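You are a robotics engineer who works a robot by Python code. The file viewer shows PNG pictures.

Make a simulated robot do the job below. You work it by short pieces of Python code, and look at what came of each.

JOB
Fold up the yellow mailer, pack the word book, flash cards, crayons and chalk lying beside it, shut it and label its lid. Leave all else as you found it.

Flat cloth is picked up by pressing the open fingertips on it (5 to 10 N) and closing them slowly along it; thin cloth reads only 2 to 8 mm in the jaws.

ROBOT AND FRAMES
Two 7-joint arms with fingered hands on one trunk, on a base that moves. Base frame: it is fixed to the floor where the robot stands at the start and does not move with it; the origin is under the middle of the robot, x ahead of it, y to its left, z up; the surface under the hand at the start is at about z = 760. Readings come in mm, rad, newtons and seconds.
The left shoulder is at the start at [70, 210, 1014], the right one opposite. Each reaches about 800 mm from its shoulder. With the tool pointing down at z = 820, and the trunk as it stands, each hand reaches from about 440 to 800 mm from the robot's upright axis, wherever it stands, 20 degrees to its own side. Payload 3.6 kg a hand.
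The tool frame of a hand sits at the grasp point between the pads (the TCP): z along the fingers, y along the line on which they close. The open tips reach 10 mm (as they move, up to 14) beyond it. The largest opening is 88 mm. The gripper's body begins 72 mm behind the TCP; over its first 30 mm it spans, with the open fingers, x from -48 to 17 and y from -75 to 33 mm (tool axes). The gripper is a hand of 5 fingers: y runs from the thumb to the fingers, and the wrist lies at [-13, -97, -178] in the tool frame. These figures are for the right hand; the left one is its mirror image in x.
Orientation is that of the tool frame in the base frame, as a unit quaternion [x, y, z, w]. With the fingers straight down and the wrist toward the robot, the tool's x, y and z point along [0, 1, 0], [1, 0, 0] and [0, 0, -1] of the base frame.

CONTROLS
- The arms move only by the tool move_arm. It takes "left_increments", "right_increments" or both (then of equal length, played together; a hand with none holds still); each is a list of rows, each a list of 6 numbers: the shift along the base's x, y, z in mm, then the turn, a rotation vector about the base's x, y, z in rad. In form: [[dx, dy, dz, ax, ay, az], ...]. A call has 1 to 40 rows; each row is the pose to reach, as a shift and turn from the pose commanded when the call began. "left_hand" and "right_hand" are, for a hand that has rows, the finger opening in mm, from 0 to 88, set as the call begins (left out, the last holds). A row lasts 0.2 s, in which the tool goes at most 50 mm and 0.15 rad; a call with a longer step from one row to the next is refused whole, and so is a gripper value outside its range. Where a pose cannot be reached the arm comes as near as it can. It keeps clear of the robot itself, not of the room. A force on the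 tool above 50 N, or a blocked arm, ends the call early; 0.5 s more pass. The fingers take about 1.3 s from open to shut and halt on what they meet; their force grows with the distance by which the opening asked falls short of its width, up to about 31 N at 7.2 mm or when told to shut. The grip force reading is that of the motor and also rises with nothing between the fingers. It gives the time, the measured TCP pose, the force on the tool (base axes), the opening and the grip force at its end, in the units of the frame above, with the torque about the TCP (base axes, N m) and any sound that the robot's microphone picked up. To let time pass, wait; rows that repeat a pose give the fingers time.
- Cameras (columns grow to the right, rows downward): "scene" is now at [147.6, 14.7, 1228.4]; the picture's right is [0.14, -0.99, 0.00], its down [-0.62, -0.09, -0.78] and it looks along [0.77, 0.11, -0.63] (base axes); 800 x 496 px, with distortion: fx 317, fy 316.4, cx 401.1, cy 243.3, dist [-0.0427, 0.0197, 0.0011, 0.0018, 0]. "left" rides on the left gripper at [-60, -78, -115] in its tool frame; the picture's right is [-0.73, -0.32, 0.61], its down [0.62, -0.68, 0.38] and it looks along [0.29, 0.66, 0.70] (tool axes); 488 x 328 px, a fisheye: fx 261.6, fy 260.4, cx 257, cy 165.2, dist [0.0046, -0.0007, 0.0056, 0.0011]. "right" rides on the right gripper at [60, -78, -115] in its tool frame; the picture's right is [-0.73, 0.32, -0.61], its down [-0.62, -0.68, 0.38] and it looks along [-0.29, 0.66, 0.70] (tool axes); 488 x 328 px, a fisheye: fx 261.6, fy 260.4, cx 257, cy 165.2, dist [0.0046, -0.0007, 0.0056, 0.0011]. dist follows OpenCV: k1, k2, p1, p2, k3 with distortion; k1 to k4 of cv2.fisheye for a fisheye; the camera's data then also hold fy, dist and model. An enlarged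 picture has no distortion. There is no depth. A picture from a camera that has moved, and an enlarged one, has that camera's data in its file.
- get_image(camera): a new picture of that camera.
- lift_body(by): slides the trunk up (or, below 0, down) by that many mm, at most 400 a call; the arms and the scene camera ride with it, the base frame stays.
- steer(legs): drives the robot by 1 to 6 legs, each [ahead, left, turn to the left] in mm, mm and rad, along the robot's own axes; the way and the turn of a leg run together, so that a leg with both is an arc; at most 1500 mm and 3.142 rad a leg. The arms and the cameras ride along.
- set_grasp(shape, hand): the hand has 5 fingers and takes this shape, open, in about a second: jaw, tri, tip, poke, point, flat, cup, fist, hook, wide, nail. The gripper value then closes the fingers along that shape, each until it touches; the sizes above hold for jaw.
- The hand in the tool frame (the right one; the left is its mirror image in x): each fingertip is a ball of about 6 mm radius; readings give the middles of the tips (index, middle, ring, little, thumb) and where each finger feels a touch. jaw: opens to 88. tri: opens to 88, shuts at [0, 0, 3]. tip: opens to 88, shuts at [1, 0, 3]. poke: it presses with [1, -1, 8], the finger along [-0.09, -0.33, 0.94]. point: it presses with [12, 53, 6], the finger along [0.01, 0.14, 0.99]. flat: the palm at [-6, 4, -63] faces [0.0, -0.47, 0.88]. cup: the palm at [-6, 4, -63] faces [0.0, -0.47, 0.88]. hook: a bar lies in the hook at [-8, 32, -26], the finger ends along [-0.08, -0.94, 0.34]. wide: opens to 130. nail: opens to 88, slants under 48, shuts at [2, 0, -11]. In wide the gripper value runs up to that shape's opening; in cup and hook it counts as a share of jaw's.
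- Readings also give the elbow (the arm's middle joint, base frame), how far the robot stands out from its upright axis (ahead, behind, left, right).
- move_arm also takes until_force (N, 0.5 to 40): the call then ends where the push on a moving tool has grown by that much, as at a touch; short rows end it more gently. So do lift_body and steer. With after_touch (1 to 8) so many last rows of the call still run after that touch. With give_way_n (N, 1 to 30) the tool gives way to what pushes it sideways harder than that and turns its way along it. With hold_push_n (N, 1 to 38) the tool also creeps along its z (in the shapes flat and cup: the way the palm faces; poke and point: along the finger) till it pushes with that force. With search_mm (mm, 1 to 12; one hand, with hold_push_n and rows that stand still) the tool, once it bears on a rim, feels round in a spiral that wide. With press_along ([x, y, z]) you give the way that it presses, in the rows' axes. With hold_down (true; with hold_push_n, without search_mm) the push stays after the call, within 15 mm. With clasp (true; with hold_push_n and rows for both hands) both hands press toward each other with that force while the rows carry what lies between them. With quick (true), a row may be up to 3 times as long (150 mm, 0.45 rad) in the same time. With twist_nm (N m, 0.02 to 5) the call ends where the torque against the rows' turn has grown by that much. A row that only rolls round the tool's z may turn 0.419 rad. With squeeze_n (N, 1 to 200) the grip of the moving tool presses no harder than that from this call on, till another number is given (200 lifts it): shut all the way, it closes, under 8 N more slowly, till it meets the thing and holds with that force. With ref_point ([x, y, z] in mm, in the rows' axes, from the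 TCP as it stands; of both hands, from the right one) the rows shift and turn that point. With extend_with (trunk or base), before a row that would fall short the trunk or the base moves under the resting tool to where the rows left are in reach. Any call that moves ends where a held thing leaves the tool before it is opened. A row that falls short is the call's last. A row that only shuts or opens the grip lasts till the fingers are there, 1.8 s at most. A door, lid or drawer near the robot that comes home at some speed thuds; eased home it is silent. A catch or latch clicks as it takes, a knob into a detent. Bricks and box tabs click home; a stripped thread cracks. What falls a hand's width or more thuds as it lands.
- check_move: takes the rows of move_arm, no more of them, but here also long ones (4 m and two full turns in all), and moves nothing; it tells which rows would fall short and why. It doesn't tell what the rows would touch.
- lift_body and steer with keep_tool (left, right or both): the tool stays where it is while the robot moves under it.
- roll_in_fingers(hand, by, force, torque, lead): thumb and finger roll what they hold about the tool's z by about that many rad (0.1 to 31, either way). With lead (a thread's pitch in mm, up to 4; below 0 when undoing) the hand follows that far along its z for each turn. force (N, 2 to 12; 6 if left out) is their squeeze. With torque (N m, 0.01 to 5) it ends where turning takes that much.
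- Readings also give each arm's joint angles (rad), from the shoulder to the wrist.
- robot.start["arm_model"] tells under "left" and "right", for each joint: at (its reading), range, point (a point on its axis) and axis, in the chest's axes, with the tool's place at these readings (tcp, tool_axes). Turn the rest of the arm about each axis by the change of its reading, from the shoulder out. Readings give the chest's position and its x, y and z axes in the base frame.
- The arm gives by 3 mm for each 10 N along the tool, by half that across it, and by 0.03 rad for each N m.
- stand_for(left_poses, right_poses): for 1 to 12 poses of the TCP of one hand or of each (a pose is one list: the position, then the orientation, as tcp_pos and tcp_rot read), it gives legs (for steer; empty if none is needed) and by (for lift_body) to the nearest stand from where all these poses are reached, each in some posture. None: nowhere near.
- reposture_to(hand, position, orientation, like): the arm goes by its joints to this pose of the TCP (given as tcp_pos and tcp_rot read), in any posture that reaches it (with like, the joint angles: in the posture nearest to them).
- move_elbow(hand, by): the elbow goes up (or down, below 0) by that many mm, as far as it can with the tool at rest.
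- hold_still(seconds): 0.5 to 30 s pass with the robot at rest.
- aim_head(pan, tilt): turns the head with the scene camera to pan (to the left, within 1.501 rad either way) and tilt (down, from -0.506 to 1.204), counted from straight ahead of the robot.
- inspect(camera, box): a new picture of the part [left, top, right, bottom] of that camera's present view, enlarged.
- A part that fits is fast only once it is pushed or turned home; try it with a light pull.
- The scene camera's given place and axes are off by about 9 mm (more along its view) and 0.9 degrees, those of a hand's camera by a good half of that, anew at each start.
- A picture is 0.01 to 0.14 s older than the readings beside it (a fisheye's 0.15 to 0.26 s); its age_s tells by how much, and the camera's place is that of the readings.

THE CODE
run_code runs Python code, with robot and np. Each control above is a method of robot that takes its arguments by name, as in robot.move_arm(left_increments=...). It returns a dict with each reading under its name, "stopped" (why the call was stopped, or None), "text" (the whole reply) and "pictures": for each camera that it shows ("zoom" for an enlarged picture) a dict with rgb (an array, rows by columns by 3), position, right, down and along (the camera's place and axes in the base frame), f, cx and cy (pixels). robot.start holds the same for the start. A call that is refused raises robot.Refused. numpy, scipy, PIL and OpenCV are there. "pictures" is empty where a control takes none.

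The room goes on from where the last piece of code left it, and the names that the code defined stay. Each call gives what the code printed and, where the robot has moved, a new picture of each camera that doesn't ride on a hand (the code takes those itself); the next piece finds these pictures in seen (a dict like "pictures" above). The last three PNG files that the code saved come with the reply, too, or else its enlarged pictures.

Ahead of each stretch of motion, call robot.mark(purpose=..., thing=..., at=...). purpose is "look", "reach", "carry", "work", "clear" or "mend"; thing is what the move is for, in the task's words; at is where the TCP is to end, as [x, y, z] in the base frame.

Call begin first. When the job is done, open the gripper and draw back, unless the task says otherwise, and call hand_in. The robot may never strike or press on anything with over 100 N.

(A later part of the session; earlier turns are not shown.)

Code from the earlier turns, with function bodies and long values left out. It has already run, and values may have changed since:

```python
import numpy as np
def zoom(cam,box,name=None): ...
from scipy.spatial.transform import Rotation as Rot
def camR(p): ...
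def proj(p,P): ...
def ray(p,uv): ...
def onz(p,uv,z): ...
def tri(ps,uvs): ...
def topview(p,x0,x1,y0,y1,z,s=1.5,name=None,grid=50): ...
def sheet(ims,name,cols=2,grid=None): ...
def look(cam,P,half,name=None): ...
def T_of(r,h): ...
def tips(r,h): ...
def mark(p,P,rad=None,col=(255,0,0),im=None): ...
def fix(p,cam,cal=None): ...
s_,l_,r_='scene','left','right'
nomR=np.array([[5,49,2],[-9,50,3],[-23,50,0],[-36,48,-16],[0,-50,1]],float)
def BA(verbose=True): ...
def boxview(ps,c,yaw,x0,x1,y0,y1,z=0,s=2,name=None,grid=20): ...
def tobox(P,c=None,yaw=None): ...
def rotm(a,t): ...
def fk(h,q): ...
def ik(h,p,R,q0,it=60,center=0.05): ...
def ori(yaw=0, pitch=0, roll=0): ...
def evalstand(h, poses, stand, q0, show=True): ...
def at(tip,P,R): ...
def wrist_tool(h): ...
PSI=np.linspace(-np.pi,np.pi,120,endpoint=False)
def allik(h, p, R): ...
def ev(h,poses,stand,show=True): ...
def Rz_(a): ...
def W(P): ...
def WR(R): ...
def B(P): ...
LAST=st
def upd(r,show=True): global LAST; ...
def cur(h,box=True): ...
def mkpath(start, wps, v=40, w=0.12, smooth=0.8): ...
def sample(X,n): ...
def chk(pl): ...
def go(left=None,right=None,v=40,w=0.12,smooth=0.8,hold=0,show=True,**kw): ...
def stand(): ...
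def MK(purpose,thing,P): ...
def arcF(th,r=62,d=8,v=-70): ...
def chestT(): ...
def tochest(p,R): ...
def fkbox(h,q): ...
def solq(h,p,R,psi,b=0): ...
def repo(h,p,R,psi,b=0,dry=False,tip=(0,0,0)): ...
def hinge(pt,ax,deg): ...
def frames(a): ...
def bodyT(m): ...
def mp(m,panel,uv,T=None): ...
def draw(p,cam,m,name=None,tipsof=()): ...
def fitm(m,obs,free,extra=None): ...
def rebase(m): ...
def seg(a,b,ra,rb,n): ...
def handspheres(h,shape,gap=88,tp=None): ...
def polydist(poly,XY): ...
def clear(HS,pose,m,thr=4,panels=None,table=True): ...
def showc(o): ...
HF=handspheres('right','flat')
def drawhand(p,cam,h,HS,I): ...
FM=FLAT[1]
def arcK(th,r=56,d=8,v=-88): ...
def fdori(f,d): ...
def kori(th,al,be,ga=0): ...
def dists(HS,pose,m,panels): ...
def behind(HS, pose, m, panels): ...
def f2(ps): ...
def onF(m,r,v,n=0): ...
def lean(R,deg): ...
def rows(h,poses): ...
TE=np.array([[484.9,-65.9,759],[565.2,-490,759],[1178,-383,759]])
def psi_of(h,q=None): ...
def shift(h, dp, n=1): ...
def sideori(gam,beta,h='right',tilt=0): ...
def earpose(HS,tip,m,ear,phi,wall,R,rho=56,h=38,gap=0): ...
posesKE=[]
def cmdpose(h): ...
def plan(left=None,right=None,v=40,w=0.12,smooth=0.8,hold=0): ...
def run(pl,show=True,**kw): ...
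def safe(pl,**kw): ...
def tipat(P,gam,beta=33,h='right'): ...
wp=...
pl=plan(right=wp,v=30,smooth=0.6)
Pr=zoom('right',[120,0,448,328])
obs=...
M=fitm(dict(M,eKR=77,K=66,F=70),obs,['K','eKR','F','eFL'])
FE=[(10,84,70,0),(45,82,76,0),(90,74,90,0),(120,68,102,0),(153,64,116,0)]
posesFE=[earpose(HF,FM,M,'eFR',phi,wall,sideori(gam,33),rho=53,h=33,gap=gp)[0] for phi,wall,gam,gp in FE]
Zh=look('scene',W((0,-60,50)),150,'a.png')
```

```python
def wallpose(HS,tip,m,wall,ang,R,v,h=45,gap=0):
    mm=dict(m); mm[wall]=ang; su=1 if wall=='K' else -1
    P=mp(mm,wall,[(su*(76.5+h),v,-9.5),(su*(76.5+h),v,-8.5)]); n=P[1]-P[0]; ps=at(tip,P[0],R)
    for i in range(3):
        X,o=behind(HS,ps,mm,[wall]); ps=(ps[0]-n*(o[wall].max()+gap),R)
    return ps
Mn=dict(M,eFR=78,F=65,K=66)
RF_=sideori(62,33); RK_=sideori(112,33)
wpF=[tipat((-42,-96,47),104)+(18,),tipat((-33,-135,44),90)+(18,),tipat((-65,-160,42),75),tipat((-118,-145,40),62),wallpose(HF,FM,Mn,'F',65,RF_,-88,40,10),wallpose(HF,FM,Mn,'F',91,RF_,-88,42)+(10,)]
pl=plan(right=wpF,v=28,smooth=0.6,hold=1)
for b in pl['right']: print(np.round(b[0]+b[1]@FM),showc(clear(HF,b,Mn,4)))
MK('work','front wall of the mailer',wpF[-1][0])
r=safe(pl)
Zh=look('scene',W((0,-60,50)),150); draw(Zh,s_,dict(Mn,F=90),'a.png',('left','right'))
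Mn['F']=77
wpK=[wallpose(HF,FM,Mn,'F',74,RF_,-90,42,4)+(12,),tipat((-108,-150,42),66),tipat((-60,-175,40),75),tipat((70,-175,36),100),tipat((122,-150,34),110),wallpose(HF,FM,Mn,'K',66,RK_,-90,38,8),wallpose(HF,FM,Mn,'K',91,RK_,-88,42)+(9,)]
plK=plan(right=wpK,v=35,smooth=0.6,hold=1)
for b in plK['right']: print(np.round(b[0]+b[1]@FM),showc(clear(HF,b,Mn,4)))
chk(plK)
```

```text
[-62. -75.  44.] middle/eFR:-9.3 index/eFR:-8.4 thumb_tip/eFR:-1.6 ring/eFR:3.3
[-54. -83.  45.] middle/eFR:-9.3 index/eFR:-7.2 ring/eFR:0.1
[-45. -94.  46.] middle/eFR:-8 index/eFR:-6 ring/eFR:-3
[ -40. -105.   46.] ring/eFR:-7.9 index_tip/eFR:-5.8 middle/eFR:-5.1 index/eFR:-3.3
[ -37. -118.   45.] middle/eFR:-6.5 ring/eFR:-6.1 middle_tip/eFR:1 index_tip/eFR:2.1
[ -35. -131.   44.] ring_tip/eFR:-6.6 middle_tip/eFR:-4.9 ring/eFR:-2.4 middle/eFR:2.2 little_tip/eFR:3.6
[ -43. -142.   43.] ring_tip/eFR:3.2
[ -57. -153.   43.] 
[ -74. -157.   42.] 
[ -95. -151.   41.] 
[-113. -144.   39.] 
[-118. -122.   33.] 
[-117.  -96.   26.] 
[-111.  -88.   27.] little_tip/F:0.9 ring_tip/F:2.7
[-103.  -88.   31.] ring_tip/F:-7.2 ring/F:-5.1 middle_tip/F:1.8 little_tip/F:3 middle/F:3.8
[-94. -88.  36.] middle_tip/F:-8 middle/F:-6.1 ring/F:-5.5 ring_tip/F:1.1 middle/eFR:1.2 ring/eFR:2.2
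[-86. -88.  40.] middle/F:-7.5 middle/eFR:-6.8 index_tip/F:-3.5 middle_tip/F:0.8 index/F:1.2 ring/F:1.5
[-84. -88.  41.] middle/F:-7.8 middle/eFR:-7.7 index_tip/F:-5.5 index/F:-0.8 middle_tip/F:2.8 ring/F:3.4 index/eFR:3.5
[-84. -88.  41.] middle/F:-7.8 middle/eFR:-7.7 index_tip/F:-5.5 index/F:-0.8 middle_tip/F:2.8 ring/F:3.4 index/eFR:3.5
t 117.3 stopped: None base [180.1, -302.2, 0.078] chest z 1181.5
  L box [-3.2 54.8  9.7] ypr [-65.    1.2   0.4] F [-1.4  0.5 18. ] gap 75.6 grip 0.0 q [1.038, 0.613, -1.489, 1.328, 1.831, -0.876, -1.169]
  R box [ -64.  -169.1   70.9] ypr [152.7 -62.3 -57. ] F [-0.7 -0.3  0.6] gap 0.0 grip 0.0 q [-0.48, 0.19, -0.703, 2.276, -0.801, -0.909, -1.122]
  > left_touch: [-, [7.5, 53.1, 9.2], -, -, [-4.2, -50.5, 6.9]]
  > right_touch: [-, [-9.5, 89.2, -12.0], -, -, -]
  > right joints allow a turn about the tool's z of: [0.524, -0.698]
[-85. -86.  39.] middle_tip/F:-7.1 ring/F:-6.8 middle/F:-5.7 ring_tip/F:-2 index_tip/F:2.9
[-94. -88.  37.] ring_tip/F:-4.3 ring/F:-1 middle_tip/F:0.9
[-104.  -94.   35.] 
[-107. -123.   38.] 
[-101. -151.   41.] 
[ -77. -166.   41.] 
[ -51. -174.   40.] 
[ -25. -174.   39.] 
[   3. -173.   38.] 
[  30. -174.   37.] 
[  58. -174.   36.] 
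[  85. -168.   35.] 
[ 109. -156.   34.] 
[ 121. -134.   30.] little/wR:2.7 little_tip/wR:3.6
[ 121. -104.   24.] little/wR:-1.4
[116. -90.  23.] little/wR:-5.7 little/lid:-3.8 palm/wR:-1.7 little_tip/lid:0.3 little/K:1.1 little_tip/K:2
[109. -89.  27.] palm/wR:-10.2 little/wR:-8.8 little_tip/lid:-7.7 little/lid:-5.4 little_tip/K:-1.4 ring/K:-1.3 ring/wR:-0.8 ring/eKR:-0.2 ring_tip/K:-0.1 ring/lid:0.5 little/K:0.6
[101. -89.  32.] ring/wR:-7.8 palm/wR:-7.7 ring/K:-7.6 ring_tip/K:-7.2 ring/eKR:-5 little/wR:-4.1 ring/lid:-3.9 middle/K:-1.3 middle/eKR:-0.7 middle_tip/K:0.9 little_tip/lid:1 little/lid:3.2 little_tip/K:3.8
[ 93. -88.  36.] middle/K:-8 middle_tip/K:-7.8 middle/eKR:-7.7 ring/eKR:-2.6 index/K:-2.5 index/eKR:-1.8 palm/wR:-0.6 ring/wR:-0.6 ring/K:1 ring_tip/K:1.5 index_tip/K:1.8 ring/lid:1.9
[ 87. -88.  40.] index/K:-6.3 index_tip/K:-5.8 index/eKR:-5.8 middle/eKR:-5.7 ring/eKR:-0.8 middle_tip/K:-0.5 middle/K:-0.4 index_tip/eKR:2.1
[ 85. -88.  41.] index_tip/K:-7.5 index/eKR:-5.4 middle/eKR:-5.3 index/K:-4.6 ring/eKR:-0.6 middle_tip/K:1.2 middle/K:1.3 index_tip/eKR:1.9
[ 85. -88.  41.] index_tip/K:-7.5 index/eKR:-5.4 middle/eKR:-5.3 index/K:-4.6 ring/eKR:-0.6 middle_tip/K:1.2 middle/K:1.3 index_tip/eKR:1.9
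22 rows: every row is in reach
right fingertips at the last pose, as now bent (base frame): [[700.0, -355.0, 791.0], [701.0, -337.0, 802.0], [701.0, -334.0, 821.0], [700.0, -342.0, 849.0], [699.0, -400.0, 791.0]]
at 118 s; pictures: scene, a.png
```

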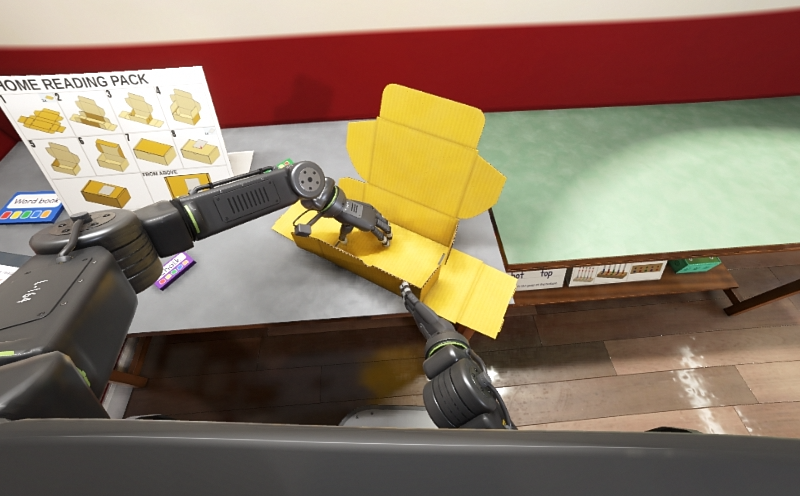

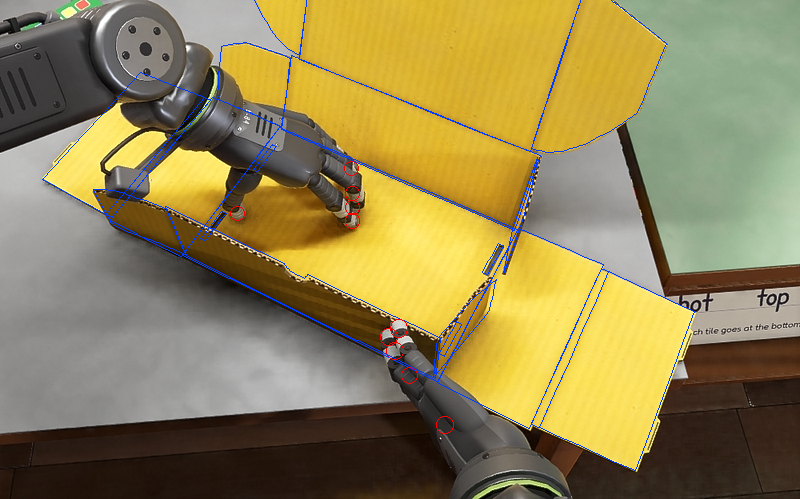

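```python
wpK=[wallpose(HF,FM,Mn,'F',74,RF_,-90,42,4)+(12,),tipat((-108,-150,42),66),tipat((-60,-175,40),75),tipat((75,-178,34),100),tipat((132,-150,28),112),wallpose(HF,FM,Mn,'K',66,RK_,-90,40,18),wallpose(HF,FM,Mn,'K',91,RK_,-88,42)+(10,)]
plK=plan(right=wpK,v=35,smooth=0.6,hold=1)
for b in plK['right'][12:18]: print(np.round(b[0]+b[1]@FM),showc(clear(HF,b,Mn,4)))
MK('work','back wall of the mailer',wpK[-1][0])
r=safe(plK)
Zh=look('scene',W((0,-60,50)),150); draw(Zh,s_,dict(Mn,K=90),'a.png',('left','right'))
# plan the side flap with the jaw shape
HJR=handspheres('right','jaw',52)
def jawtips(gap):
    k=gap/88; tp=(1-k)*np.array([[5,6,3],[-9,6,3],[-23,6,0],[-36,8,-10],[0,-7,3]])+k*nomR; tp[:,2]+=4*np.sin(np.pi*k); return tp
def flap(m,S,o,psi):
    mm=dict(m); mm['o'+S]=o; mm['b'+S]=psi/2; mm['i'+S]=psi/2; return mm
def flappose(h,m,o,psi,s,pitch,gap,u=0,yaw=0,off=0):
    S='R' if h=='right' else 'L'; sv=-1 if h=='right' else 1; mm=flap(m,S,o,psi); R=ori(-90*sv+yaw,pitch)
    tp=jawtips(gap)*[-sv,1,1]; P=mp(mm,'i'+S,[(u,sv*(200.5+s),-9.5-off)])[0]; return at(tp[1],P,R),mm
Mn.update(K=75,F=77)
for o,psi,s,pt in [(0,0,55,80),(15,5,52,75),(35,10,50,65),(60,15,48,55),(85,20,46,48),(90,50,46,42),(90,90,46,30),(90,120,46,15)]:
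    ps,mm=flappose('right',Mn,o,psi,s,pt,52); print(o,psi,np.round(ps[0]),'thumb',np.round(ps[0]+ps[1]@jawtips(52)[4]),showc(clear(HJR,ps,mm,8,table=False))); ev('right',[ps],stand())
```

```text
[ 115. -158.   30.] 
[ 130. -138.   26.] 
[ 128. -106.   22.] 
[121. -90.  23.] little/wR:-0.5 little/lid:0.8 palm/wR:3.2
[113. -89.  27.] little/wR:-9 little/lid:-7.1 palm/wR:-6.6 little_tip/lid:-4.3 little_tip/K:0.6 little/K:1.4 ring/K:2.6 ring/wR:2.8 ring/eKR:3.6 ring/lid:3.7 ring_tip/K:3.8
[104. -89.  31.] palm/wR:-10.4 ring/K:-7.3 ring/wR:-7 little/wR:-6.8 ring_tip/K:-6.1 ring/eKR:-4.5 ring/lid:-4.1 little_tip/lid:-1.8 little/lid:0.5 middle/K:1.4 middle/eKR:2 little_tip/K:2.5 middle_tip/K:3.6
t 123.6 stopped: None base [180.1, -302.2, 0.078] chest z 1184.5
  L box [-3.3 54.7 10.1] ypr [-65.    1.5   0.3] F [-2.5  2.7 19.8] gap 76.0 grip 0.0 q [1.033, 0.614, -1.485, 1.326, 1.836, -0.874, -1.18]
  R box [ 161.4 -130.7   71.2] ypr [-158.5  -62.   -56.9] F [ 0.9  0.  -0.1] gap 0.0 grip 0.1 q [1.237, 0.897, -1.929, 1.639, 0.393, 0.108, -1.009]
  > left_touch: [-, [8.0, 52.7, 10.3], -, -, [-3.1, -51.1, 7.4]]
  > right_touch: [-, -, [-29.0, 76.6, -36.6], -, -]
  > right joints allow a turn about the tool's z of: [4.712, -2.094]
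0 0 [  -9. -268.  -40.] thumb [  -9. -268.  -73.] middle/iR:-7.4 index/iR:-7.1 ring/iR:-6.2 little_tip/iR:-2.5 little/iR:-2.1 ring_tip/iR:-0.5 middle_tip/iR:-0 index_tip/iR:0.5
    [  -9. -268.  -40.] | - m-0.35 psi 86 [] | + m-0.35 psi 86 []
15 5 [  -9. -264.    1.] thumb [  -9. -267.  -32.] middle/iR:-7.8 ring/iR:-5.3 index/iR:-5 middle_tip/iR:-0 ring_tip/iR:0.3 index_tip/iR:0.6 little/iR:0.7 little_tip/iR:1.8
    [  -9. -264.    1.] | - m-0.03 psi 104 [] | + m-0.00 psi 86 []
35 10 [  -9. -246.   50.] thumb [  -9. -255.   18.] middle/iR:-3.9 index/iR:-0.2 ring/iR:-0 middle_tip/iR:0 index_tip/iR:0.8 ring_tip/iR:1 little_tip/iR:6 little/iR:6.2
    [  -9. -246.   50.] | - m0.28 psi 56 [29..119] | + m0.40 psi 90 [29..128]
60 15 [  -9. -203.   92.] thumb [  -9. -217.   62.] middle_tip/iR:0 index_tip/iR:0.8 middle/iR:0.8 ring_tip/iR:1.9 index/iR:3.1 ring/iR:4.1
    [  -9. -203.   92.] | - m0.57 psi 50 [11..110] | + m0.64 psi 59 [11..128]
85 20 [  -9. -147.  107.] thumb [  -9. -164.   80.] middle_tip/iR:0 index_tip/iR:0.8 ring_tip/iR:2.7 middle/iR:4.7 index/iR:6.3
    [  -9. -147.  107.] | - m0.54 psi 32 [-3..128] | + m0.54 psi 32 [-3..128]
90 50 [  -9. -114.   99.] thumb [  -9. -134.   73.] middle_tip/iR:0 index_tip/iR:0.6 ring_tip/iR:3 thumb_tip/eFR:4.1 thumb_tip/oR:7.3 thumb_tip/bR:7.3
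    [  -9. -114.   99.] | - m0.54 psi 27 [-3..128] | + m0.54 psi 27 [-3..128]
90 90 [ -9. -99.  77.] thumb [  -9. -124.   55.] thumb_tip/oR:-2.7 middle_tip/iR:0 index_tip/iR:0.2 thumb/eFR:0.5 thumb_tip/eFR:1.6 ring_tip/iR:2.6 thumb/oR:3.3 thumb/bR:7.3
    [ -9. -99.  77.] | - m0.55 psi 32 [-3..128] | + m0.55 psi 32 [-3..128]
90 120 [  -9. -102.   60.] thumb [  -9. -132.   46.] thumb_tip/eFR:-2.7 index_tip/iR:0 middle_tip/iR:0 thumb/eFR:0.3 ring_tip/iR:2.1 thumb_tip/oR:4.6
    [  -9. -102.   60.] | - m0.54 psi 47 [2..128] | + m0.36 psi 32 [2..128]
at 124 s; pictures: scene, a.png
```

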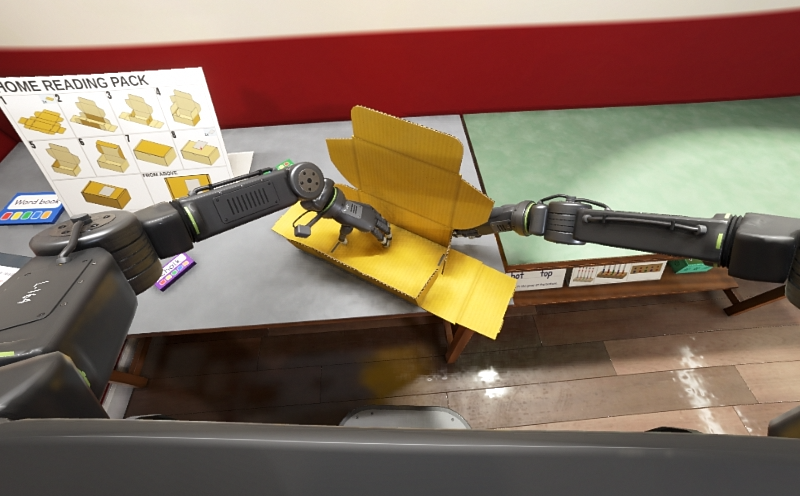

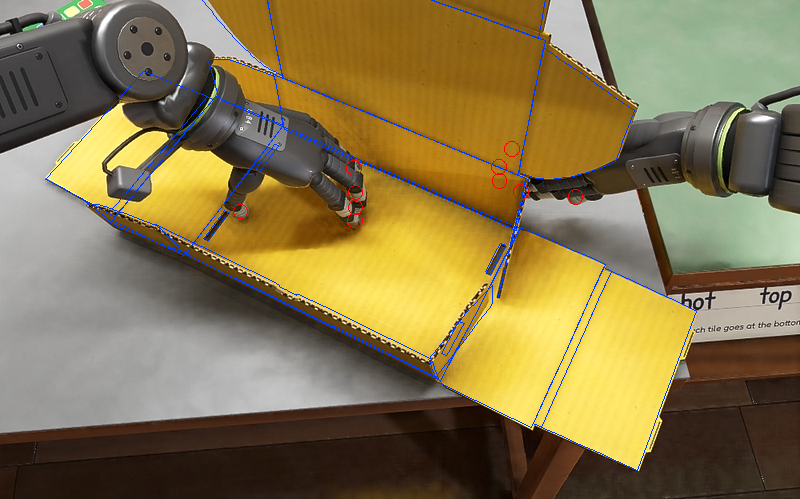

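```python
def flatflap(h,m,o,psi,s,pitch,u=0,yaw=0,gap=0):
    S='R' if h=='right' else 'L'; sv=-1 if h=='right' else 1; mm=flap(m,S,o,psi); R=ori(-sv*(90+yaw),pitch); HS=HF if h=='right' else handspheres('left','flat')
    P=mp(mm,'i'+S,[(u,sv*(200.5+s),-9.5),(u,sv*(200.5+s),-8.5)]); n=P[1]-P[0]; ps=at(FM*[-sv,1,1],P[0],R)
    for i in range(3):
        X,o_=behind(HS,ps,mm,['i'+S]); ps=(ps[0]-n*(o_['i'+S].max()+gap),R)
    return ps,mm
print('table',B(TE).round())
FS=[(0,0,54,12,-42,-22,7),(6,3,54,12,-42,-22,0),(20,10,55,12,-38,-18,0),(40,12,56,10,-25,-10,0),(60,12,57,6,-12,-4,0),(80,12,58,2,-2,0,0),(91,14,58,0,0,0,0)]
posesFS=[]
for o,psi,s,pt,u,yw,gp in FS:
    ps,mm=flatflap('right',Mn,o,psi,s,pt,u,yw,gp); posesFS.append(ps); print(o,np.round(ps[0]+ps[1]@FM),showc(clear(HF,ps,mm,8,table=False)))
ev('right',posesFS,stand())
R0f=posesFS[0][1]; t0=posesFS[0][0]+R0f@FM
wpA=[wallpose(HF,FM,Mn,'K',72,RK_,-90,42,5)+(9,),tipat((128,-175,36),108),at(FM,(60,-290,70),rotm(sideori(95,25)@[0,.883,.469],np.radians(40))@sideori(95,25)),at(FM,t0+[-12,-45,30],R0f),at(FM,t0+[-14,-36,0],R0f),posesFS[0]+(18,)]
plA=plan(right=wpA,v=35,w=0.13,smooth=0.6)
for b in plA['right']: print(np.round(b[0]+b[1]@FM),showc(clear(HF,b,Mn,6,table=False)))
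chk(plA)
```

```text
table [[-218.   78.   -3.]
 [  17. -284.   -3.]
 [ 544.   48.   -3.]]
0 [ -42. -254.  -40.] index/iR:6.5
6 [ -42. -257.   -8.] index/iR:-0.7
20 [ -38. -250.   43.] index/iR:-0.4 index_tip/iR:4 middle_tip/iR:5.9 middle/iR:6.5
40 [ -25. -222.   91.] middle_tip/iR:0 index/iR:1.5 index_tip/iR:1.9 middle/iR:3.8 ring_tip/iR:6.4
60 [ -12. -184.  122.] middle_tip/iR:0 index_tip/iR:5.6 middle/iR:5.9 ring_tip/iR:7 index/iR:7.8
80 [  -2. -138.  138.] middle_tip/iR:0 ring_tip/iR:7.2 middle/iR:7.6
91 [   0. -109.  139.] middle_tip/iR:0 ring_tip/iR:7.8
    [ -83. -329.  -74.] | - m0.51 psi 95 [23..128] | + m0.51 psi 117 [23..128]
    [ -83. -332.  -42.] | - m0.38 psi 38 [23..128] | + m0.38 psi 38 [23..128]
    [ -73. -327.    9.] | - m0.24 psi 36 [20..128] | + m0.24 psi 36 [20..128]
    [ -49. -304.   60.] | - m0.16 psi 41 [29..119] | + m0.16 psi 41 [29..113]
    [ -28. -271.   97.] | - m0.15 psi 47 [38..128] | + m0.15 psi 47 [38..122]
    [ -12. -227.  119.] | - m0.21 psi 59 [45..128] | + m0.16 psi 56 [45..128]
    [ -10. -198.  123.] | - m0.25 psi 65 [47..128] | + m0.22 psi 110 [47..128]
[ 87. -90.  40.] palm/wR:-9.3 middle/K:-8.1 middle_tip/K:-7.7 ring/wR:-7.3 middle/eKR:-7 little/wR:-5.8 index/K:-3.9 ring/eKR:-3.8 ring/K:-3.4 index/eKR:-3.4 ring/lid:-1.4 ring_tip/K:-0.9 index_tip/K:0 little_tip/lid:3.2 index_tip/eKR:3.3 middle/wR:4.6 little/lid:5.2
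[ 95. -90.  37.] palm/wR:-9.9 little/wR:-8.8 ring_tip/K:-7.4 ring/K:-7.1 ring/wR:-5.2 little_tip/lid:-4.5 ring/eKR:-3.9 ring/lid:-3.5 little/lid:-2.5 middle_tip/K:-0.6 middle/K:-0.4 middle/eKR:0.5 index/K:3.9 little_tip/K:4.1 index/eKR:4.4 little_tip/wR:4.9
[103. -90.  34.] little/wR:-7.5 little/lid:-5.2 little_tip/lid:-2.7 palm/wR:-1 ring_tip/K:1.3 ring/K:1.6 ring/lid:3.3 ring/wR:3.4 ring/eKR:3.5 little_tip/K:4 little/K:5 little_tip/wR:5.6
[111. -99.  33.] little/wR:0.7 little/lid:3.4 little_tip/lid:5.3 little_tip/wR:5.7
[ 118. -129.   34.] 
[ 124. -161.   35.] 
[ 120. -184.   39.] 
[ 108. -201.   45.] 
[  96. -217.   51.] 
[  86. -235.   57.] 
[  77. -252.   62.] 
[  68. -270.   66.] 
[  60. -286.   69.] 
[  47. -288.   65.] 
[  33. -286.   58.] 
[  20. -285.   51.] 
[   7. -285.   43.] 
[  -5. -286.   34.] 
[ -17. -288.   25.] 
[ -29. -291.   14.] 
[ -42. -295.    2.] 
[ -53. -297.  -14.] 
[ -54. -288.  -37.] 
[ -49. -272.  -40.] 
[ -43. -258.  -40.] 
[ -42. -254.  -40.] 
26 rows: every row is in reach
right fingertips at the last pose, as now bent (base frame): [[501.0, -432.0, 725.0], [520.0, -439.0, 722.0], [527.0, -458.0, 721.0], [528.0, -485.0, 730.0], [458.0, -441.0, 737.0]]
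at 126 s; pictures: scene
```

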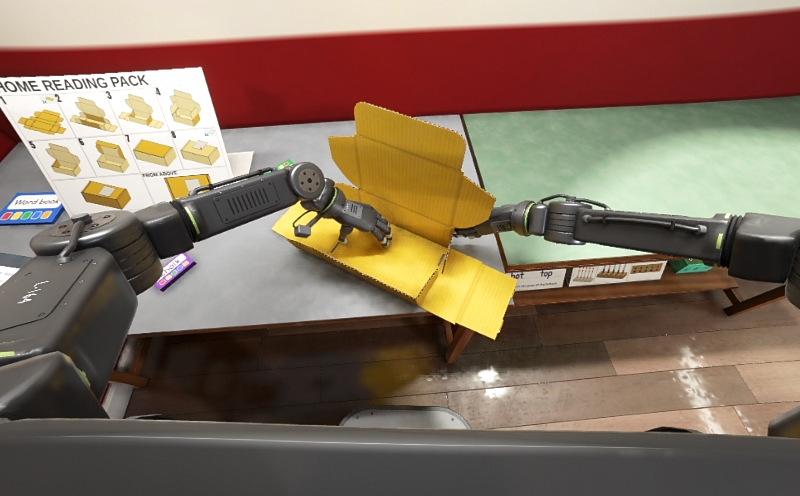

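```python
MK('reach','right side wall of the mailer',posesFS[0][0])
r=safe(plA)
Zh=look('scene',W((0,-90,40)),160,'a.png'); draw(Zh,s_,Mn,'b.png',('left','right'))
chk(plan(right=posesFS[1:],v=16,w=0.1,smooth=0.6,hold=2)); print(psi_of('right'))
```

```text
t 131.7 stopped: None base [180.1, -302.2, 0.078] chest z 1185.8
  L box [-3.  54.5  9.6] ypr [-65.    1.3   0.3] F [-0.4  1.6 18.5] gap 75.4 grip 0.0 q [1.031, 0.609, -1.487, 1.319, 1.836, -0.876, -1.182]
  R box [ -83.3 -328.3  -73.9] ypr [67.7 11.9 -0.3] F [ 0.2 -0.   0.1] gap 0.0 grip 0.2 q [0.686, 1.196, -2.058, 2.014, 2.035, 0.576, -1.148]
  > left_touch: [-, [7.7, 52.4, 9.9], -, -, [-3.9, -52.2, 6.4]]
  > right joints allow a turn about the tool's z of: [1.222, -0.873]
22 rows: right hand would fall short: row 10, 11, 12, 13, 14, 15, 16, 17, 18, 19, 20, 21, 22 (row 10: joint 3, 5 at its end (1 is at the shoulder); short by 5.0 mm and 0.017 rad; another posture of the arm reaches the last pose; with extend_with the robot looks for a place from which the rows are in reach)
right fingertips at the last pose, as now bent (base frame): [[594.0, -322.0, 906.0], [615.0, -322.0, 901.0], [628.0, -337.0, 902.0], [639.0, -360.0, 914.0], [559.0, -343.0, 925.0]]
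(141, '+')
at 132 s; pictures: scene, a.png, b.png
```

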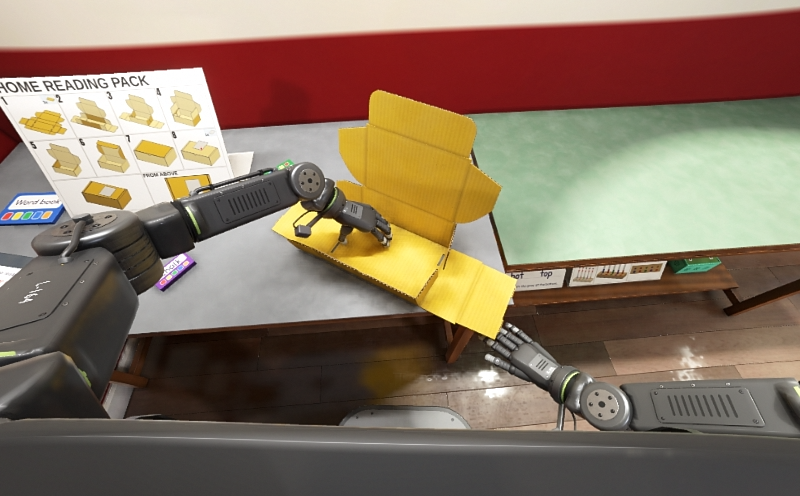

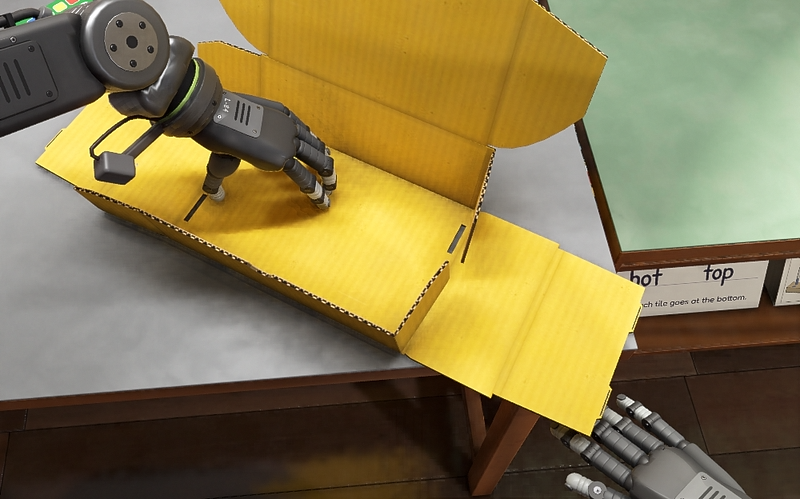

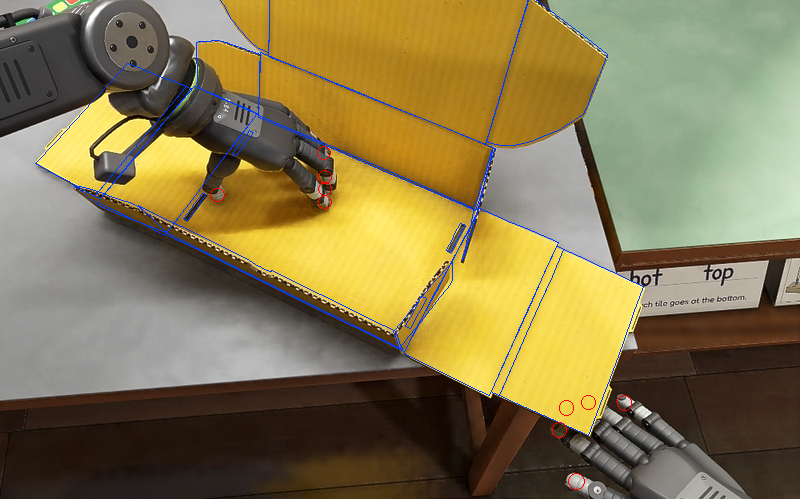

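```python
def table(h,poses,psis=(20,45,70,95,120,141)):
    for ps in poses:
        Q,Mg,E=allik(h,*tochest(*ps)); print(np.round(ps[0]))
        for psi in psis:
            k=np.abs(PSI-np.radians(psi)).argmin(); print('   ',psi,Q[k,0],'m%.2f'%Mg[k,0],'|',Q[k,1,4:],'m%.2f'%Mg[k,1],'elb',np.round(E[k]))
table('right',[cur('right'),posesFS[3],posesFS[6],flappose('right',Mn,90,120,46,15,52)[0]])
```

```text
[ -83. -328.  -74.]
    20 [-0.62 -0.13  0.41  2.01  0.99 -1.13 -1.43] m0.27 | [-2.15  1.13  1.71] m0.27 elb [ -87. -183. -265.]
    45 [-0.72  0.2   0.18  2.01  1.08 -0.82 -1.21] m0.44 | [-2.06  0.82  1.93] m0.44 elb [-107. -277. -245.]
    70 [-0.74  0.54 -0.06  2.01  1.08 -0.5  -0.93] m0.41 | [-2.06  0.5   2.21] m0.41 elb [ -88. -368. -215.]
    95 [-0.62  0.92 -0.4   2.01  0.48 -0.19 -0.05] m0.50 | [-2.66  0.19  3.09] m-0.09 elb [ -23. -448. -174.]
    120 [-0.15  1.19 -1.05  2.01 -0.91 -0.3   1.58] m0.50 | [ 2.23  0.3  -1.56] m0.50 elb [  61. -486. -140.]
    141 [ 0.68  1.19 -2.04  2.01 -1.09 -0.57  1.98] m0.50 | [ 2.05  0.57 -1.16] m0.50 elb [ 144. -487. -116.]
[ -49. -304.   60.]
    20 [-0.46  0.11  0.35  2.36  0.98 -1.5  -0.99] m-0.09 | [-2.16  1.5   2.16] m-0.09 elb [ -42. -256. -284.]
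    45 [-0.57  0.48  0.2   2.36  1.07 -1.17 -0.78] m0.16 | [-2.07  1.17  2.36] m0.16 elb [ -52. -357. -243.]
    70 [-0.63  0.85  0.06  2.36  1.1  -0.82 -0.56] m0.16 | [-2.05  0.82  2.58] m0.16 elb [ -26. -443. -180.]
    95 [-0.56  1.28 -0.21  2.36  0.92 -0.43 -0.16] m0.16 | [-2.22  0.43  2.99] m0.02 elb [  42. -503.  -96.]
    120 [ 1.58  1.44 -2.51  2.36 -0.02 -0.23  0.98] m0.06 | [ 3.12  0.23 -2.16] m-0.26 elb [ 124. -513.  -24.]
    141 [-1.16  2.02  0.08  2.36 -0.89 -0.41  2.01] m-0.01 | [ 2.26  0.41 -1.13] m-0.01 elb [ 202. -487.   27.]
[ -10. -198.  123.]
    20 [ 0.09  0.33 -0.15  2.26  0.84 -1.72 -0.52] m-0.30 | [-2.31  1.72  2.62] m-0.30 elb [ 125. -305. -288.]
    45 [ 0.21  0.68 -0.4   2.26  1.   -1.41 -0.29] m0.00 | [-2.14  1.41  2.86] m0.00 elb [ 145. -396. -234.]
    70 [ 0.53  0.99 -0.84  2.26  1.1  -1.07 -0.08] m0.26 | [-2.04  1.07  3.06] m-0.06 elb [ 179. -455. -152.]
    95 [ 1.34  1.1  -1.78  2.26  1.12 -0.68  0.17] m0.26 | [-2.02  0.68 -2.98] m0.03 elb [ 226. -472.  -43.]
    120 [ 1.93  0.9  -2.48  2.26  0.92 -0.35  0.57] m0.09 | [-2.22  0.35 -2.57] m0.09 elb [ 268. -440.   51.]
    141 [-1.    2.53  0.34  2.26 -0.15 -0.19  1.82] m0.04 | [ 2.99  0.19 -1.32] m-0.13 elb [ 298. -380.  116.]
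[  -9. -102.   60.]
    20 [ 0.08  0.29 -0.35  1.97  0.85 -1.18 -0.65] m0.23 | [-2.29  1.18  2.49] m0.23 elb [ 119. -289. -294.]
    45 [ 0.26  0.59 -0.68  1.97  0.95 -0.9  -0.4 ] m0.51 | [-2.2   0.9   2.74] m0.26 elb [ 159. -365. -251.]
    70 [ 0.61  0.8  -1.15  1.97  0.95 -0.61 -0.09] m0.54 | [-2.2   0.61  3.05] m-0.05 elb [ 212. -412. -184.]
    95 [ 1.17  0.83 -1.84  1.97  0.61 -0.32  0.55] m0.54 | [-2.53  0.32 -2.59] m0.33 elb [ 275. -418.  -96.]
    120 [ 1.57  0.66 -2.35  1.97 -0.42 -0.27  1.85] m0.21 | [ 2.72  0.27 -1.29] m0.14 elb [ 324. -381.  -21.]
    141 [ 1.78  0.41 -2.67  1.97 -0.88 -0.47  2.54] m-0.11 | [ 2.26  0.47 -0.6 ] m-0.11 elb [ 353. -322.   32.]
at 132 s; pictures: none, as the robot has not moved
```

```python
def simrepo(h,ps,psi,HS,m,b=0):
    q,mg=solq(h,*ps,psi,b); q0=np.array(LAST[h+'_joint angles']); print(q,mg)
    for t in np.linspace(0,1,11):
        pp,RR,P=fkbox(h,q0+(q-q0)*t); X=pp+HS[0][:,:3]@RR.T; Xw=W(X)
        dfront=((Xw[:,:2]-TE[0,:2])@np.array([-0.9825,-0.186]))-HS[0][:,3]
        print(round(t,1),np.round(pp+RR@(FM if h=='right' else FM*[-1,1,1])),'edge gap',round(dfront.min()),showc(clear(HS,(pp,RR),m,10,table=False)))
simrepo('right',cur('right'),62,HF,Mn)
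```

```text
[-0.74  0.46  0.01  2.01  1.1  -0.58 -1.01] 0.41107937397875527
0.0 [ -44. -256.  -39.] edge gap 25 index/iR:5
0.1 [ -75. -198.  -18.] edge gap 17 ring/iR:-6.8 little/iR:-6.6 middle/iR:2.8 little_tip/iR:4.5 palm/iR:6.3 middle/bR:6.8 ring_tip/iR:7.3 middle_tip/bR:8.4 middle_tip/iR:8.6 middle_tip/oR:8.8
0.2 [-100. -151.    7.] edge gap 12 little_tip/oR:-0.5 ring_tip/oR:1.5 little_tip/bR:3.1 ring/oR:3.8 little/oR:3.9 little/bR:4.1 little/iR:6.7 little_tip/iR:8.5
0.3 [-118. -116.   31.] edge gap 6 
0.4 [-125.  -93.   52.] edge gap -3 little_tip/F:1 little_tip/eFR:1.6 little/F:7.4 little/eFR:7.9
0.5 [-121.  -82.   66.] edge gap -12 little/eFR:-4.7 little_tip/eFR:-4.6 little_tip/F:-4.5 little/F:-3.3 ring_tip/F:3.3 ring/F:4.2 ring/eFR:6.7
0.6 [-107.  -83.   68.] edge gap -22 ring/F:-7.6 ring_tip/F:-6.1 little/eFR:-5.3 ring/eFR:-4.3 little_tip/eFR:-4 middle_tip/F:6.5 middle/F:7.2 little_tip/F:8.3 little/F:8.4 middle/eFR:9.5
0.7 [-88. -98.  58.] edge gap -28 middle/F:-7.4 ring/eFR:-6.6 middle_tip/F:-5.9 middle/eFR:-5.6 little_tip/eFR:1.5 ring_tip/eFR:2.3 little/eFR:8 ring/F:8.3 index/F:8.6 index/eFR:9.2 index_tip/F:9.3 middle_tip/eFR:9.6
0.8 [ -67. -130.   34.] edge gap -27 middle_tip/eFR:2.5
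0.9 [ -49. -181.    0.] edge gap -12 middle_tip/oR:-6 ring_tip/oR:-4.6 ring_tip/bR:-4.6 middle/oR:-4 index_tip/oR:-3.5 ring/iR:-2.7 ring/bR:-2.5 middle/bR:-2.2 little_tip/iR:-2.2 middle/iR:-1.6 ring_tip/iR:-0.8 ring/oR:1.5 index/oR:2.3 index_tip/bR:2.3 little/iR:2.4 index/bR:2.6 middle_tip/bR:5.1 index/iR:5.6 index_tip/iR:8.3
1.0 [ -42. -254.  -39.] edge gap 23 index/iR:5.1
at 132 s; pictures: none, as the robot has not moved
```

```python
MK('reach','right side wall of the mailer',cur('right')[0])
r=upd(robot.move_elbow(hand='right',by=-105)); print(psi_of('right'))
chk(plan(right=posesFS[1:],v=16,w=0.1,smooth=0.6,hold=2))
```

```text
t 134.6 stopped: None base [180.1, -302.2, 0.078] chest z 1181.0
  L box [-3.1 54.5  9.7] ypr [-65.    1.5   0.4] F [-2.4  1.2 17.6] gap 75.7 grip 0.0 q [1.037, 0.614, -1.485, 1.328, 1.836, -0.878, -1.176]
  R box [ -83.7 -325.8  -73.7] ypr [67.8 12.  -0.3] F [ 1.  -0.3  0. ] gap 0.0 grip 0.0 q [-0.468, 1.089, -0.661, 2.028, 2.662, 0.188, -2.108]
  > left_touch: [-, [7.2, 52.6, 9.1], -, -, [-3.9, -51.9, 7.3]]
  > right hand out of reach, approached as far as the arm can: row 1
(111, '+')
22 rows: right hand would fall short: row 10, 11, 12, 13, 14, 15, 16, 17, 18, 19, 20, 21, 22 (row 10: joint 3, 5 at its end (1 is at the shoulder); short by 6.0 mm and 0.017 rad; another posture of the arm reaches the last pose; with extend_with the robot looks for a place from which the rows are in reach)
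right fingertips at the last pose, as now bent (base frame): [[594.0, -324.0, 905.0], [614.0, -324.0, 900.0], [628.0, -339.0, 901.0], [639.0, -362.0, 914.0], [559.0, -346.0, 924.0]]
at 135 s; pictures: scene
```

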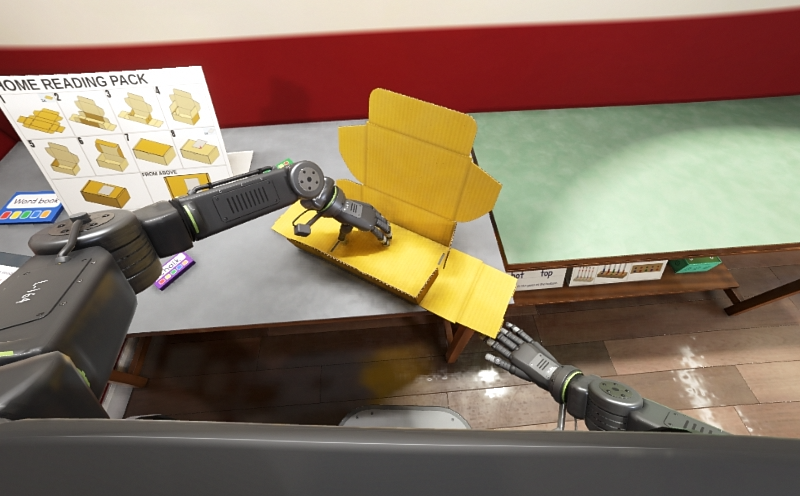

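```python
ps=posesFS[0]
for psi,dp in ((90,(0,0,0)),(78,(0,0,0)),(70,(-3,-8,-6))):
    print(psi); simrepo('right',(ps[0]+dp,ps[1]),psi,HF,Mn)
```

```text
90
[-0.68  0.84 -0.29  2.02  0.83 -0.25 -0.45] 0.47257253254056
0.0 [ -45. -255.  -40.] edge gap 26 index/iR:5.9
0.1 [ -43. -245.  -26.] edge gap 19 index/iR:-6.7 middle/iR:4.4 ring/iR:6.7
0.2 [ -44. -238.  -14.] edge gap 15 middle/iR:-6.3 index/iR:-5.6 ring/iR:-3.9 little_tip/iR:0.5 little/iR:1.3 index_tip/iR:1.8 ring_tip/iR:2.8 middle_tip/iR:4.7
0.3 [ -46. -232.   -6.] edge gap 14 middle/iR:-7.9 little_tip/iR:-7.5 ring/iR:-7.3 index_tip/iR:-6.2 ring_tip/iR:-4.8 index/iR:-3.9 middle_tip/iR:-3.4 little/iR:-2.5
0.4 [ -49. -228.   -2.] edge gap 14 middle_tip/iR:-8 ring_tip/iR:-6.8 middle/iR:-6 index_tip/iR:-5.2 ring/iR:-5 little_tip/iR:-4.8 little/iR:-0.1 index/iR:0.5
0.5 [ -52. -226.   -1.] edge gap 16 middle_tip/iR:-7 ring_tip/iR:-6 middle/iR:-5.1 ring/iR:-4.2 little_tip/iR:-4.1 index_tip/iR:-4.1 little/iR:0.5 index/iR:1.9
0.6 [ -55. -227.   -3.] edge gap 17 middle/iR:-7.6 ring_tip/iR:-7.4 ring/iR:-6.7 little_tip/iR:-6.5 middle_tip/iR:-6.4 index_tip/iR:-4.7 little/iR:-1.8 index/iR:0.6
0.7 [ -55. -229.   -9.] edge gap 19 middle/iR:-7.8 ring/iR:-7.6 little/iR:-6.8 little_tip/iR:-4.4 index/iR:-2.4 index_tip/iR:-2.4 ring_tip/iR:-1.8 middle_tip/iR:-0.5
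0.8 [ -54. -235.  -18.] edge gap 21 middle/iR:-6.3 ring/iR:-3.6 index/iR:-2.1 little/iR:-0.7 little_tip/iR:2.8 index_tip/iR:4.6 ring_tip/iR:6.3 middle_tip/iR:7.9
0.9 [ -49. -243.  -28.] edge gap 22 index/iR:-2.5 middle/iR:4.5 ring/iR:7.4
1.0 [ -41. -254.  -39.] edge gap 22 index/iR:5.2
78
[-0.73  0.67 -0.14  2.02  1.04 -0.4  -0.79] 0.4225504592010628
0.0 [ -45. -255.  -40.] edge gap 26 index/iR:5.9
0.1 [ -43. -241.  -22.] edge gap 16 index/iR:-7.9 middle/iR:-0.8 ring/iR:2.1 little/iR:6.3 little_tip/iR:7.5 index_tip/iR:9.3
0.2 [ -44. -230.   -8.] edge gap 11 ring/iR:-7.9 middle/iR:-7.8 little_tip/iR:-6.4 index/iR:-5.5 little/iR:-4.6 index_tip/iR:-4.6 ring_tip/iR:-3.5 middle_tip/iR:-1.9
0.3 [ -46. -222.    3.] edge gap 8 middle_tip/iR:-3.4 ring_tip/iR:-2.3 middle/iR:-1.6 index_tip/iR:-1 ring/iR:-0.6 little_tip/iR:-0.4 little/iR:4.1 index/iR:4.6
0.4 [ -49. -216.    9.] edge gap 7 middle_tip/iR:3.1 ring_tip/iR:3.9 middle/iR:4.6 little_tip/iR:5.1 index_tip/iR:5.3 ring/iR:5.4 little/iR:9.5
0.5 [ -51. -214.   11.] edge gap 8 middle_tip/iR:5.1 ring_tip/iR:5.8 middle/iR:6.5 little_tip/iR:6.8 index_tip/iR:7.2 ring/iR:7.2
0.6 [ -53. -215.    9.] edge gap 10 middle_tip/iR:2.5 ring_tip/iR:3.3 middle/iR:4 little_tip/iR:4.5 ring/iR:4.7 index_tip/iR:4.8 little/iR:8.9 middle_tip/bR:9.8
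0.7 [ -53. -219.    2.] edge gap 12 middle_tip/iR:-4.5 ring_tip/iR:-3.4 middle/iR:-2.7 index_tip/iR:-1.8 ring/iR:-1.7 little_tip/iR:-1.5 little/iR:3.1 index/iR:4.1
0.8 [ -52. -226.   -9.] edge gap 15 ring/iR:-8 middle/iR:-7.6 little/iR:-6 index/iR:-5.6 little_tip/iR:-5.2 index_tip/iR:-3.6 ring_tip/iR:-2.3 middle_tip/iR:-0.7
0.9 [ -48. -238.  -23.] edge gap 18 index/iR:-5 middle/iR:-1.4 ring/iR:1.3 little/iR:4.3 little_tip/iR:7.2 index_tip/iR:9.9
1.0 [ -42. -254.  -39.] edge gap 23 index/iR:5.3
70
[-0.76  0.5   0.    2.    1.16 -0.55 -1.04] 0.392406263397465
0.0 [ -45. -255.  -40.] edge gap 26 index/iR:5.9
0.1 [ -43. -236.  -19.] edge gap 14 index/iR:-7.2 middle/iR:-5 ring/iR:-2.5 little/iR:1 little_tip/iR:3.3 index_tip/iR:6.2 ring_tip/iR:7.1 middle_tip/iR:9.2
0.2 [ -43. -222.   -2.] edge gap 6 middle_tip/iR:-7.9 ring_tip/iR:-6.5 middle/iR:-6 index_tip/iR:-5.6 ring/iR:-4.7 little_tip/iR:-4.1 index/iR:0.1 little/iR:0.4
0.3 [ -44. -213.   11.] edge gap 2 middle_tip/iR:5.1 ring_tip/iR:6 middle/iR:6.4 index_tip/iR:6.9 little_tip/iR:7.1 ring/iR:7.3 middle_tip/bR:9.7
0.4 [ -46. -207.   19.] edge gap 0 
0.5 [ -48. -205.   22.] edge gap 0 
0.6 [ -49. -207.   18.] edge gap 2 
0.7 [ -49. -214.    9.] edge gap 6 middle_tip/iR:2.8 ring_tip/iR:4 middle/iR:4.2 index_tip/iR:4.4 ring/iR:5.3 little_tip/iR:5.4 middle_tip/bR:8.9 index/iR:9.7 little/iR:9.7
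0.8 [ -49. -224.   -5.] edge gap 11 ring/iR:-7.8 middle/iR:-7.1 little_tip/iR:-7 index_tip/iR:-6.9 ring_tip/iR:-6.4 middle_tip/iR:-4.7 index/iR:-3.4 little/iR:-2.4
0.9 [ -47. -240.  -23.] edge gap 19 index/iR:-5.3 middle/iR:0.9 ring/iR:3.3 little/iR:6.4 little_tip/iR:8.3
1.0 [ -45. -262.  -45.] edge gap 29
at 135 s; pictures: none, as the robot has not moved
```

```python
def jointpath(h,ps,psi,n=8,b=0):
    q,mg=solq(h,*ps,psi,b); q0=np.array(LAST[h+'_joint angles']); p0,R0,_=fkbox(h,q0); p1,R1,_=fkbox(h,q); c=cur(h); out=[]
    for t in np.linspace(0,1,n+1)[1:]:
        pp,RR,P=fkbox(h,q0+(q-q0)*t); dR=Rot.from_rotvec((1-t)*Rot.from_matrix(c[1]@R0.T).as_rotvec()+t*Rot.from_matrix(ps[1]@R1.T).as_rotvec()).as_matrix()
        out.append((pp+(1-t)*(c[0]-p0)+t*(ps[0]-p1),dR@RR))
    return out
jp=jointpath('right',posesFS[2],80,8)
for pp,RR in jp:
    X=pp+HF[0][:,:3]@RR.T; low=X[:,2]-HF[0][:,3]<2; dfront=((W(X)[:,:2]-TE[0,:2])@np.array([-0.9825,-0.186]))-HF[0][:,3]
    print(np.round(pp+RR@FM),'edge gap',round(dfront[low].min()) if low.any() else None)
X=mkpath(jp[-1],posesFS[3:],v=16,w=0.1,smooth=0.3); rest=sample(X,int(np.ceil(len(X)/20)))
plS={'right':jp+rest+[rest[-1]]*2}; chk(plS)
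```

```text
[ -43. -230.   -4.] edge gap 10
[ -48. -215.   27.] edge gap None
[ -55. -207.   49.] edge gap None
[ -61. -203.   62.] edge gap None
[ -65. -205.   67.] edge gap None
[ -63. -213.   63.] edge gap None
[ -55. -228.   54.] edge gap None
[ -38. -250.   43.] edge gap None
24 rows: every row is in reach
right fingertips at the last pose, as now bent (base frame): [[594.0, -324.0, 905.0], [614.0, -324.0, 900.0], [628.0, -339.0, 901.0], [639.0, -362.0, 914.0], [559.0, -346.0, 924.0]]
at 137 s; pictures: scene
```

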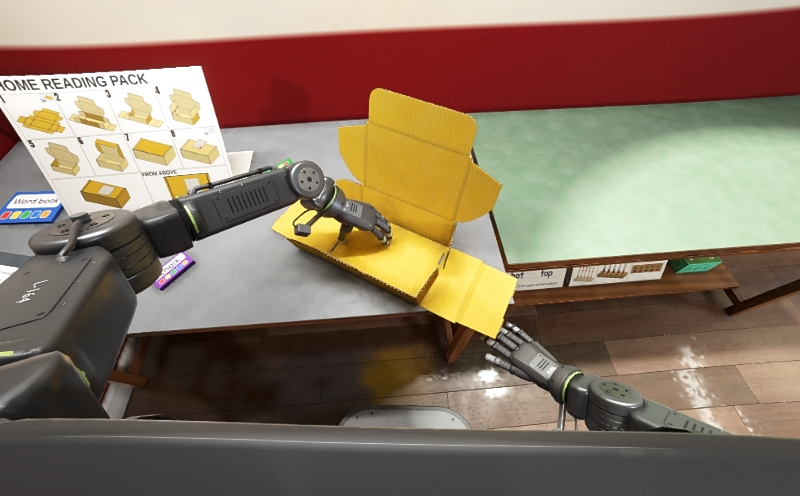

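```python
jp=jointpath('right',posesFS[3],78,12)
tgt=np.array([[-42,-254,-40],[-42,-252,-8],[-40,-245,35],[-33,-233,68],[-25,-222,91]],float); tt=np.linspace(0,1,13)[1:]
want=np.array([np.interp(tt,[0,.18,.48,.76,1],tgt[:,k]) for k in range(3)]).T
print(np.c_[np.array([pp+RR@FM for pp,RR in jp]),want].round())
for mix in (1.0,0.7,0.4,0):
    j2=[(pp+mix*(wn-(pp+RR@FM)),RR) for (pp,RR),wn in zip(jp,want)]
    X=mkpath(j2[-1],posesFS[4:],v=16,w=0.1,smooth=0.25); rest=sample(X,int(np.ceil(len(X)/20)))
    plS={'right':j2+rest+[rest[-1]]*2}; print(mix); rr=chk(plS)
    if 'every row' in rr['text']: break
print(np.array([pp+RR@FM for pp,RR in plS['right']]).round())
```

```text
[[ -39. -233.   -8.  -42. -253.  -25.]
 [ -38. -219.   21.  -42. -252.  -10.]
 [ -41. -208.   46.  -42. -250.    2.]
 [ -46. -199.   67.  -41. -248.   14.]
 [ -52. -193.   83.  -40. -246.   26.]
 [ -58. -190.   94.  -40. -244.   37.]
 [ -62. -189.  101.  -37. -241.   47.]
 [ -63. -191.  103.  -35. -237.   57.]
 [ -61. -194.  102.  -33. -233.   67.]
 [ -54. -201.   99.  -31. -230.   75.]
 [ -42. -210.   95.  -28. -226.   83.]
 [ -25. -222.   91.  -25. -222.   91.]]
1.0
24 rows: every row is in reach
right fingertips at the last pose, as now bent (base frame): [[594.0, -324.0, 905.0], [614.0, -324.0, 900.0], [628.0, -339.0, 901.0], [639.0, -362.0, 914.0], [559.0, -346.0, 924.0]]
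[[ -42. -253.  -25.]
 [ -42. -252.  -10.]
 [ -42. -250.    2.]
 [ -41. -248.   14.]
 [ -40. -246.   26.]
 [ -40. -244.   37.]
 [ -37. -241.   47.]
 [ -35. -237.   57.]
 [ -33. -233.   67.]
 [ -31. -230.   75.]
 [ -28. -226.   83.]
 [ -25. -222.   91.]
 [ -23. -216.   96.]
 [ -19. -205.  104.]
 [ -16. -195.  112.]
 [ -12. -185.  120.]
 [  -9. -173.  126.]
 [  -7. -159.  130.]
 [  -4. -146.  135.]
 [  -2. -133.  138.]
 [  -1. -118.  138.]
 [  -0. -109.  139.]
 [  -0. -109.  139.]
 [  -0. -109.  139.]]
at 139 s; pictures: scene
```

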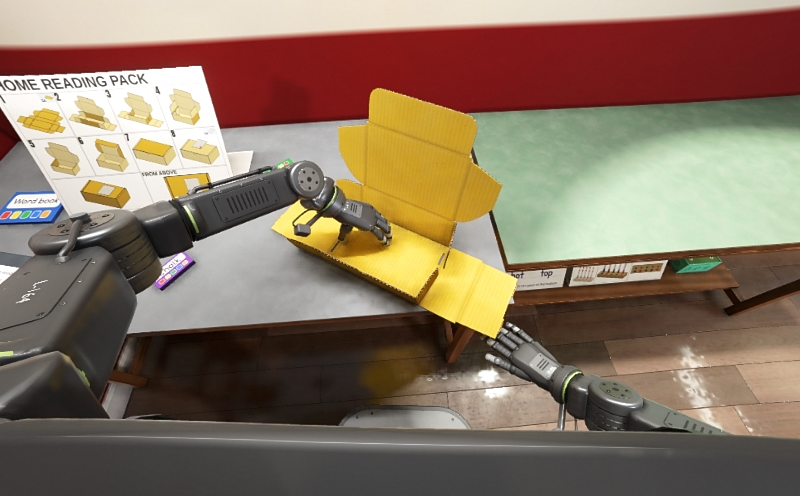

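```python
MK('work','right side wall of the mailer',plS['right'][-1][0])
r=safe(plS); print(psi_of('right')); print(B(tips(LAST,'right')))
Zh=look('scene',W((0,-80,70)),130,'a.png'); draw(Zh,s_,flap(Mn,'R',91,14),'b.png',('left','right'))
Pr=zoom('right',[100,0,428,328],'c.png')
```

```text
t 144.9 stopped: None base [180.1, -302.2, 0.078] chest z 1181.7
  L box [-2.9 54.4  9.8] ypr [-64.8   1.5   0.4] F [-2.3  2.  18.4] gap 75.7 grip 0.0 q [1.035, 0.614, -1.484, 1.328, 1.838, -0.876, -1.178]
  R box [ -11.8 -202.6  123.9] ypr [90.   0.3  0.2] F [-0.1 -0.7  0.5] gap 0.0 grip 0.0 q [0.347, 0.899, -0.604, 2.283, 1.084, -1.21, -0.159]
  > left_mean force: [-1.24, 1.68, 18.15]
  > left_touch: [-, [6.8, 52.5, 10.0], -, -, [-3.7, -51.3, 6.9]]
  > right_mean force: [-0.29, -0.61, 0.02]
  > right_touch: [-, [-6.8, 96.0, -16.5], -, -, -]
  > right joints allow a turn about the tool's z of: [0.698, -3.491]
(60, '-')
[[ -21.74 -121.89  145.77]
 [  -2.96 -114.56  141.76]
 [  15.74 -122.55  140.85]
 [  34.19 -139.81  153.9 ]
 [ -45.07 -155.    163.87]]
at 146 s; pictures: scene, a.png, b.png, c.png
```

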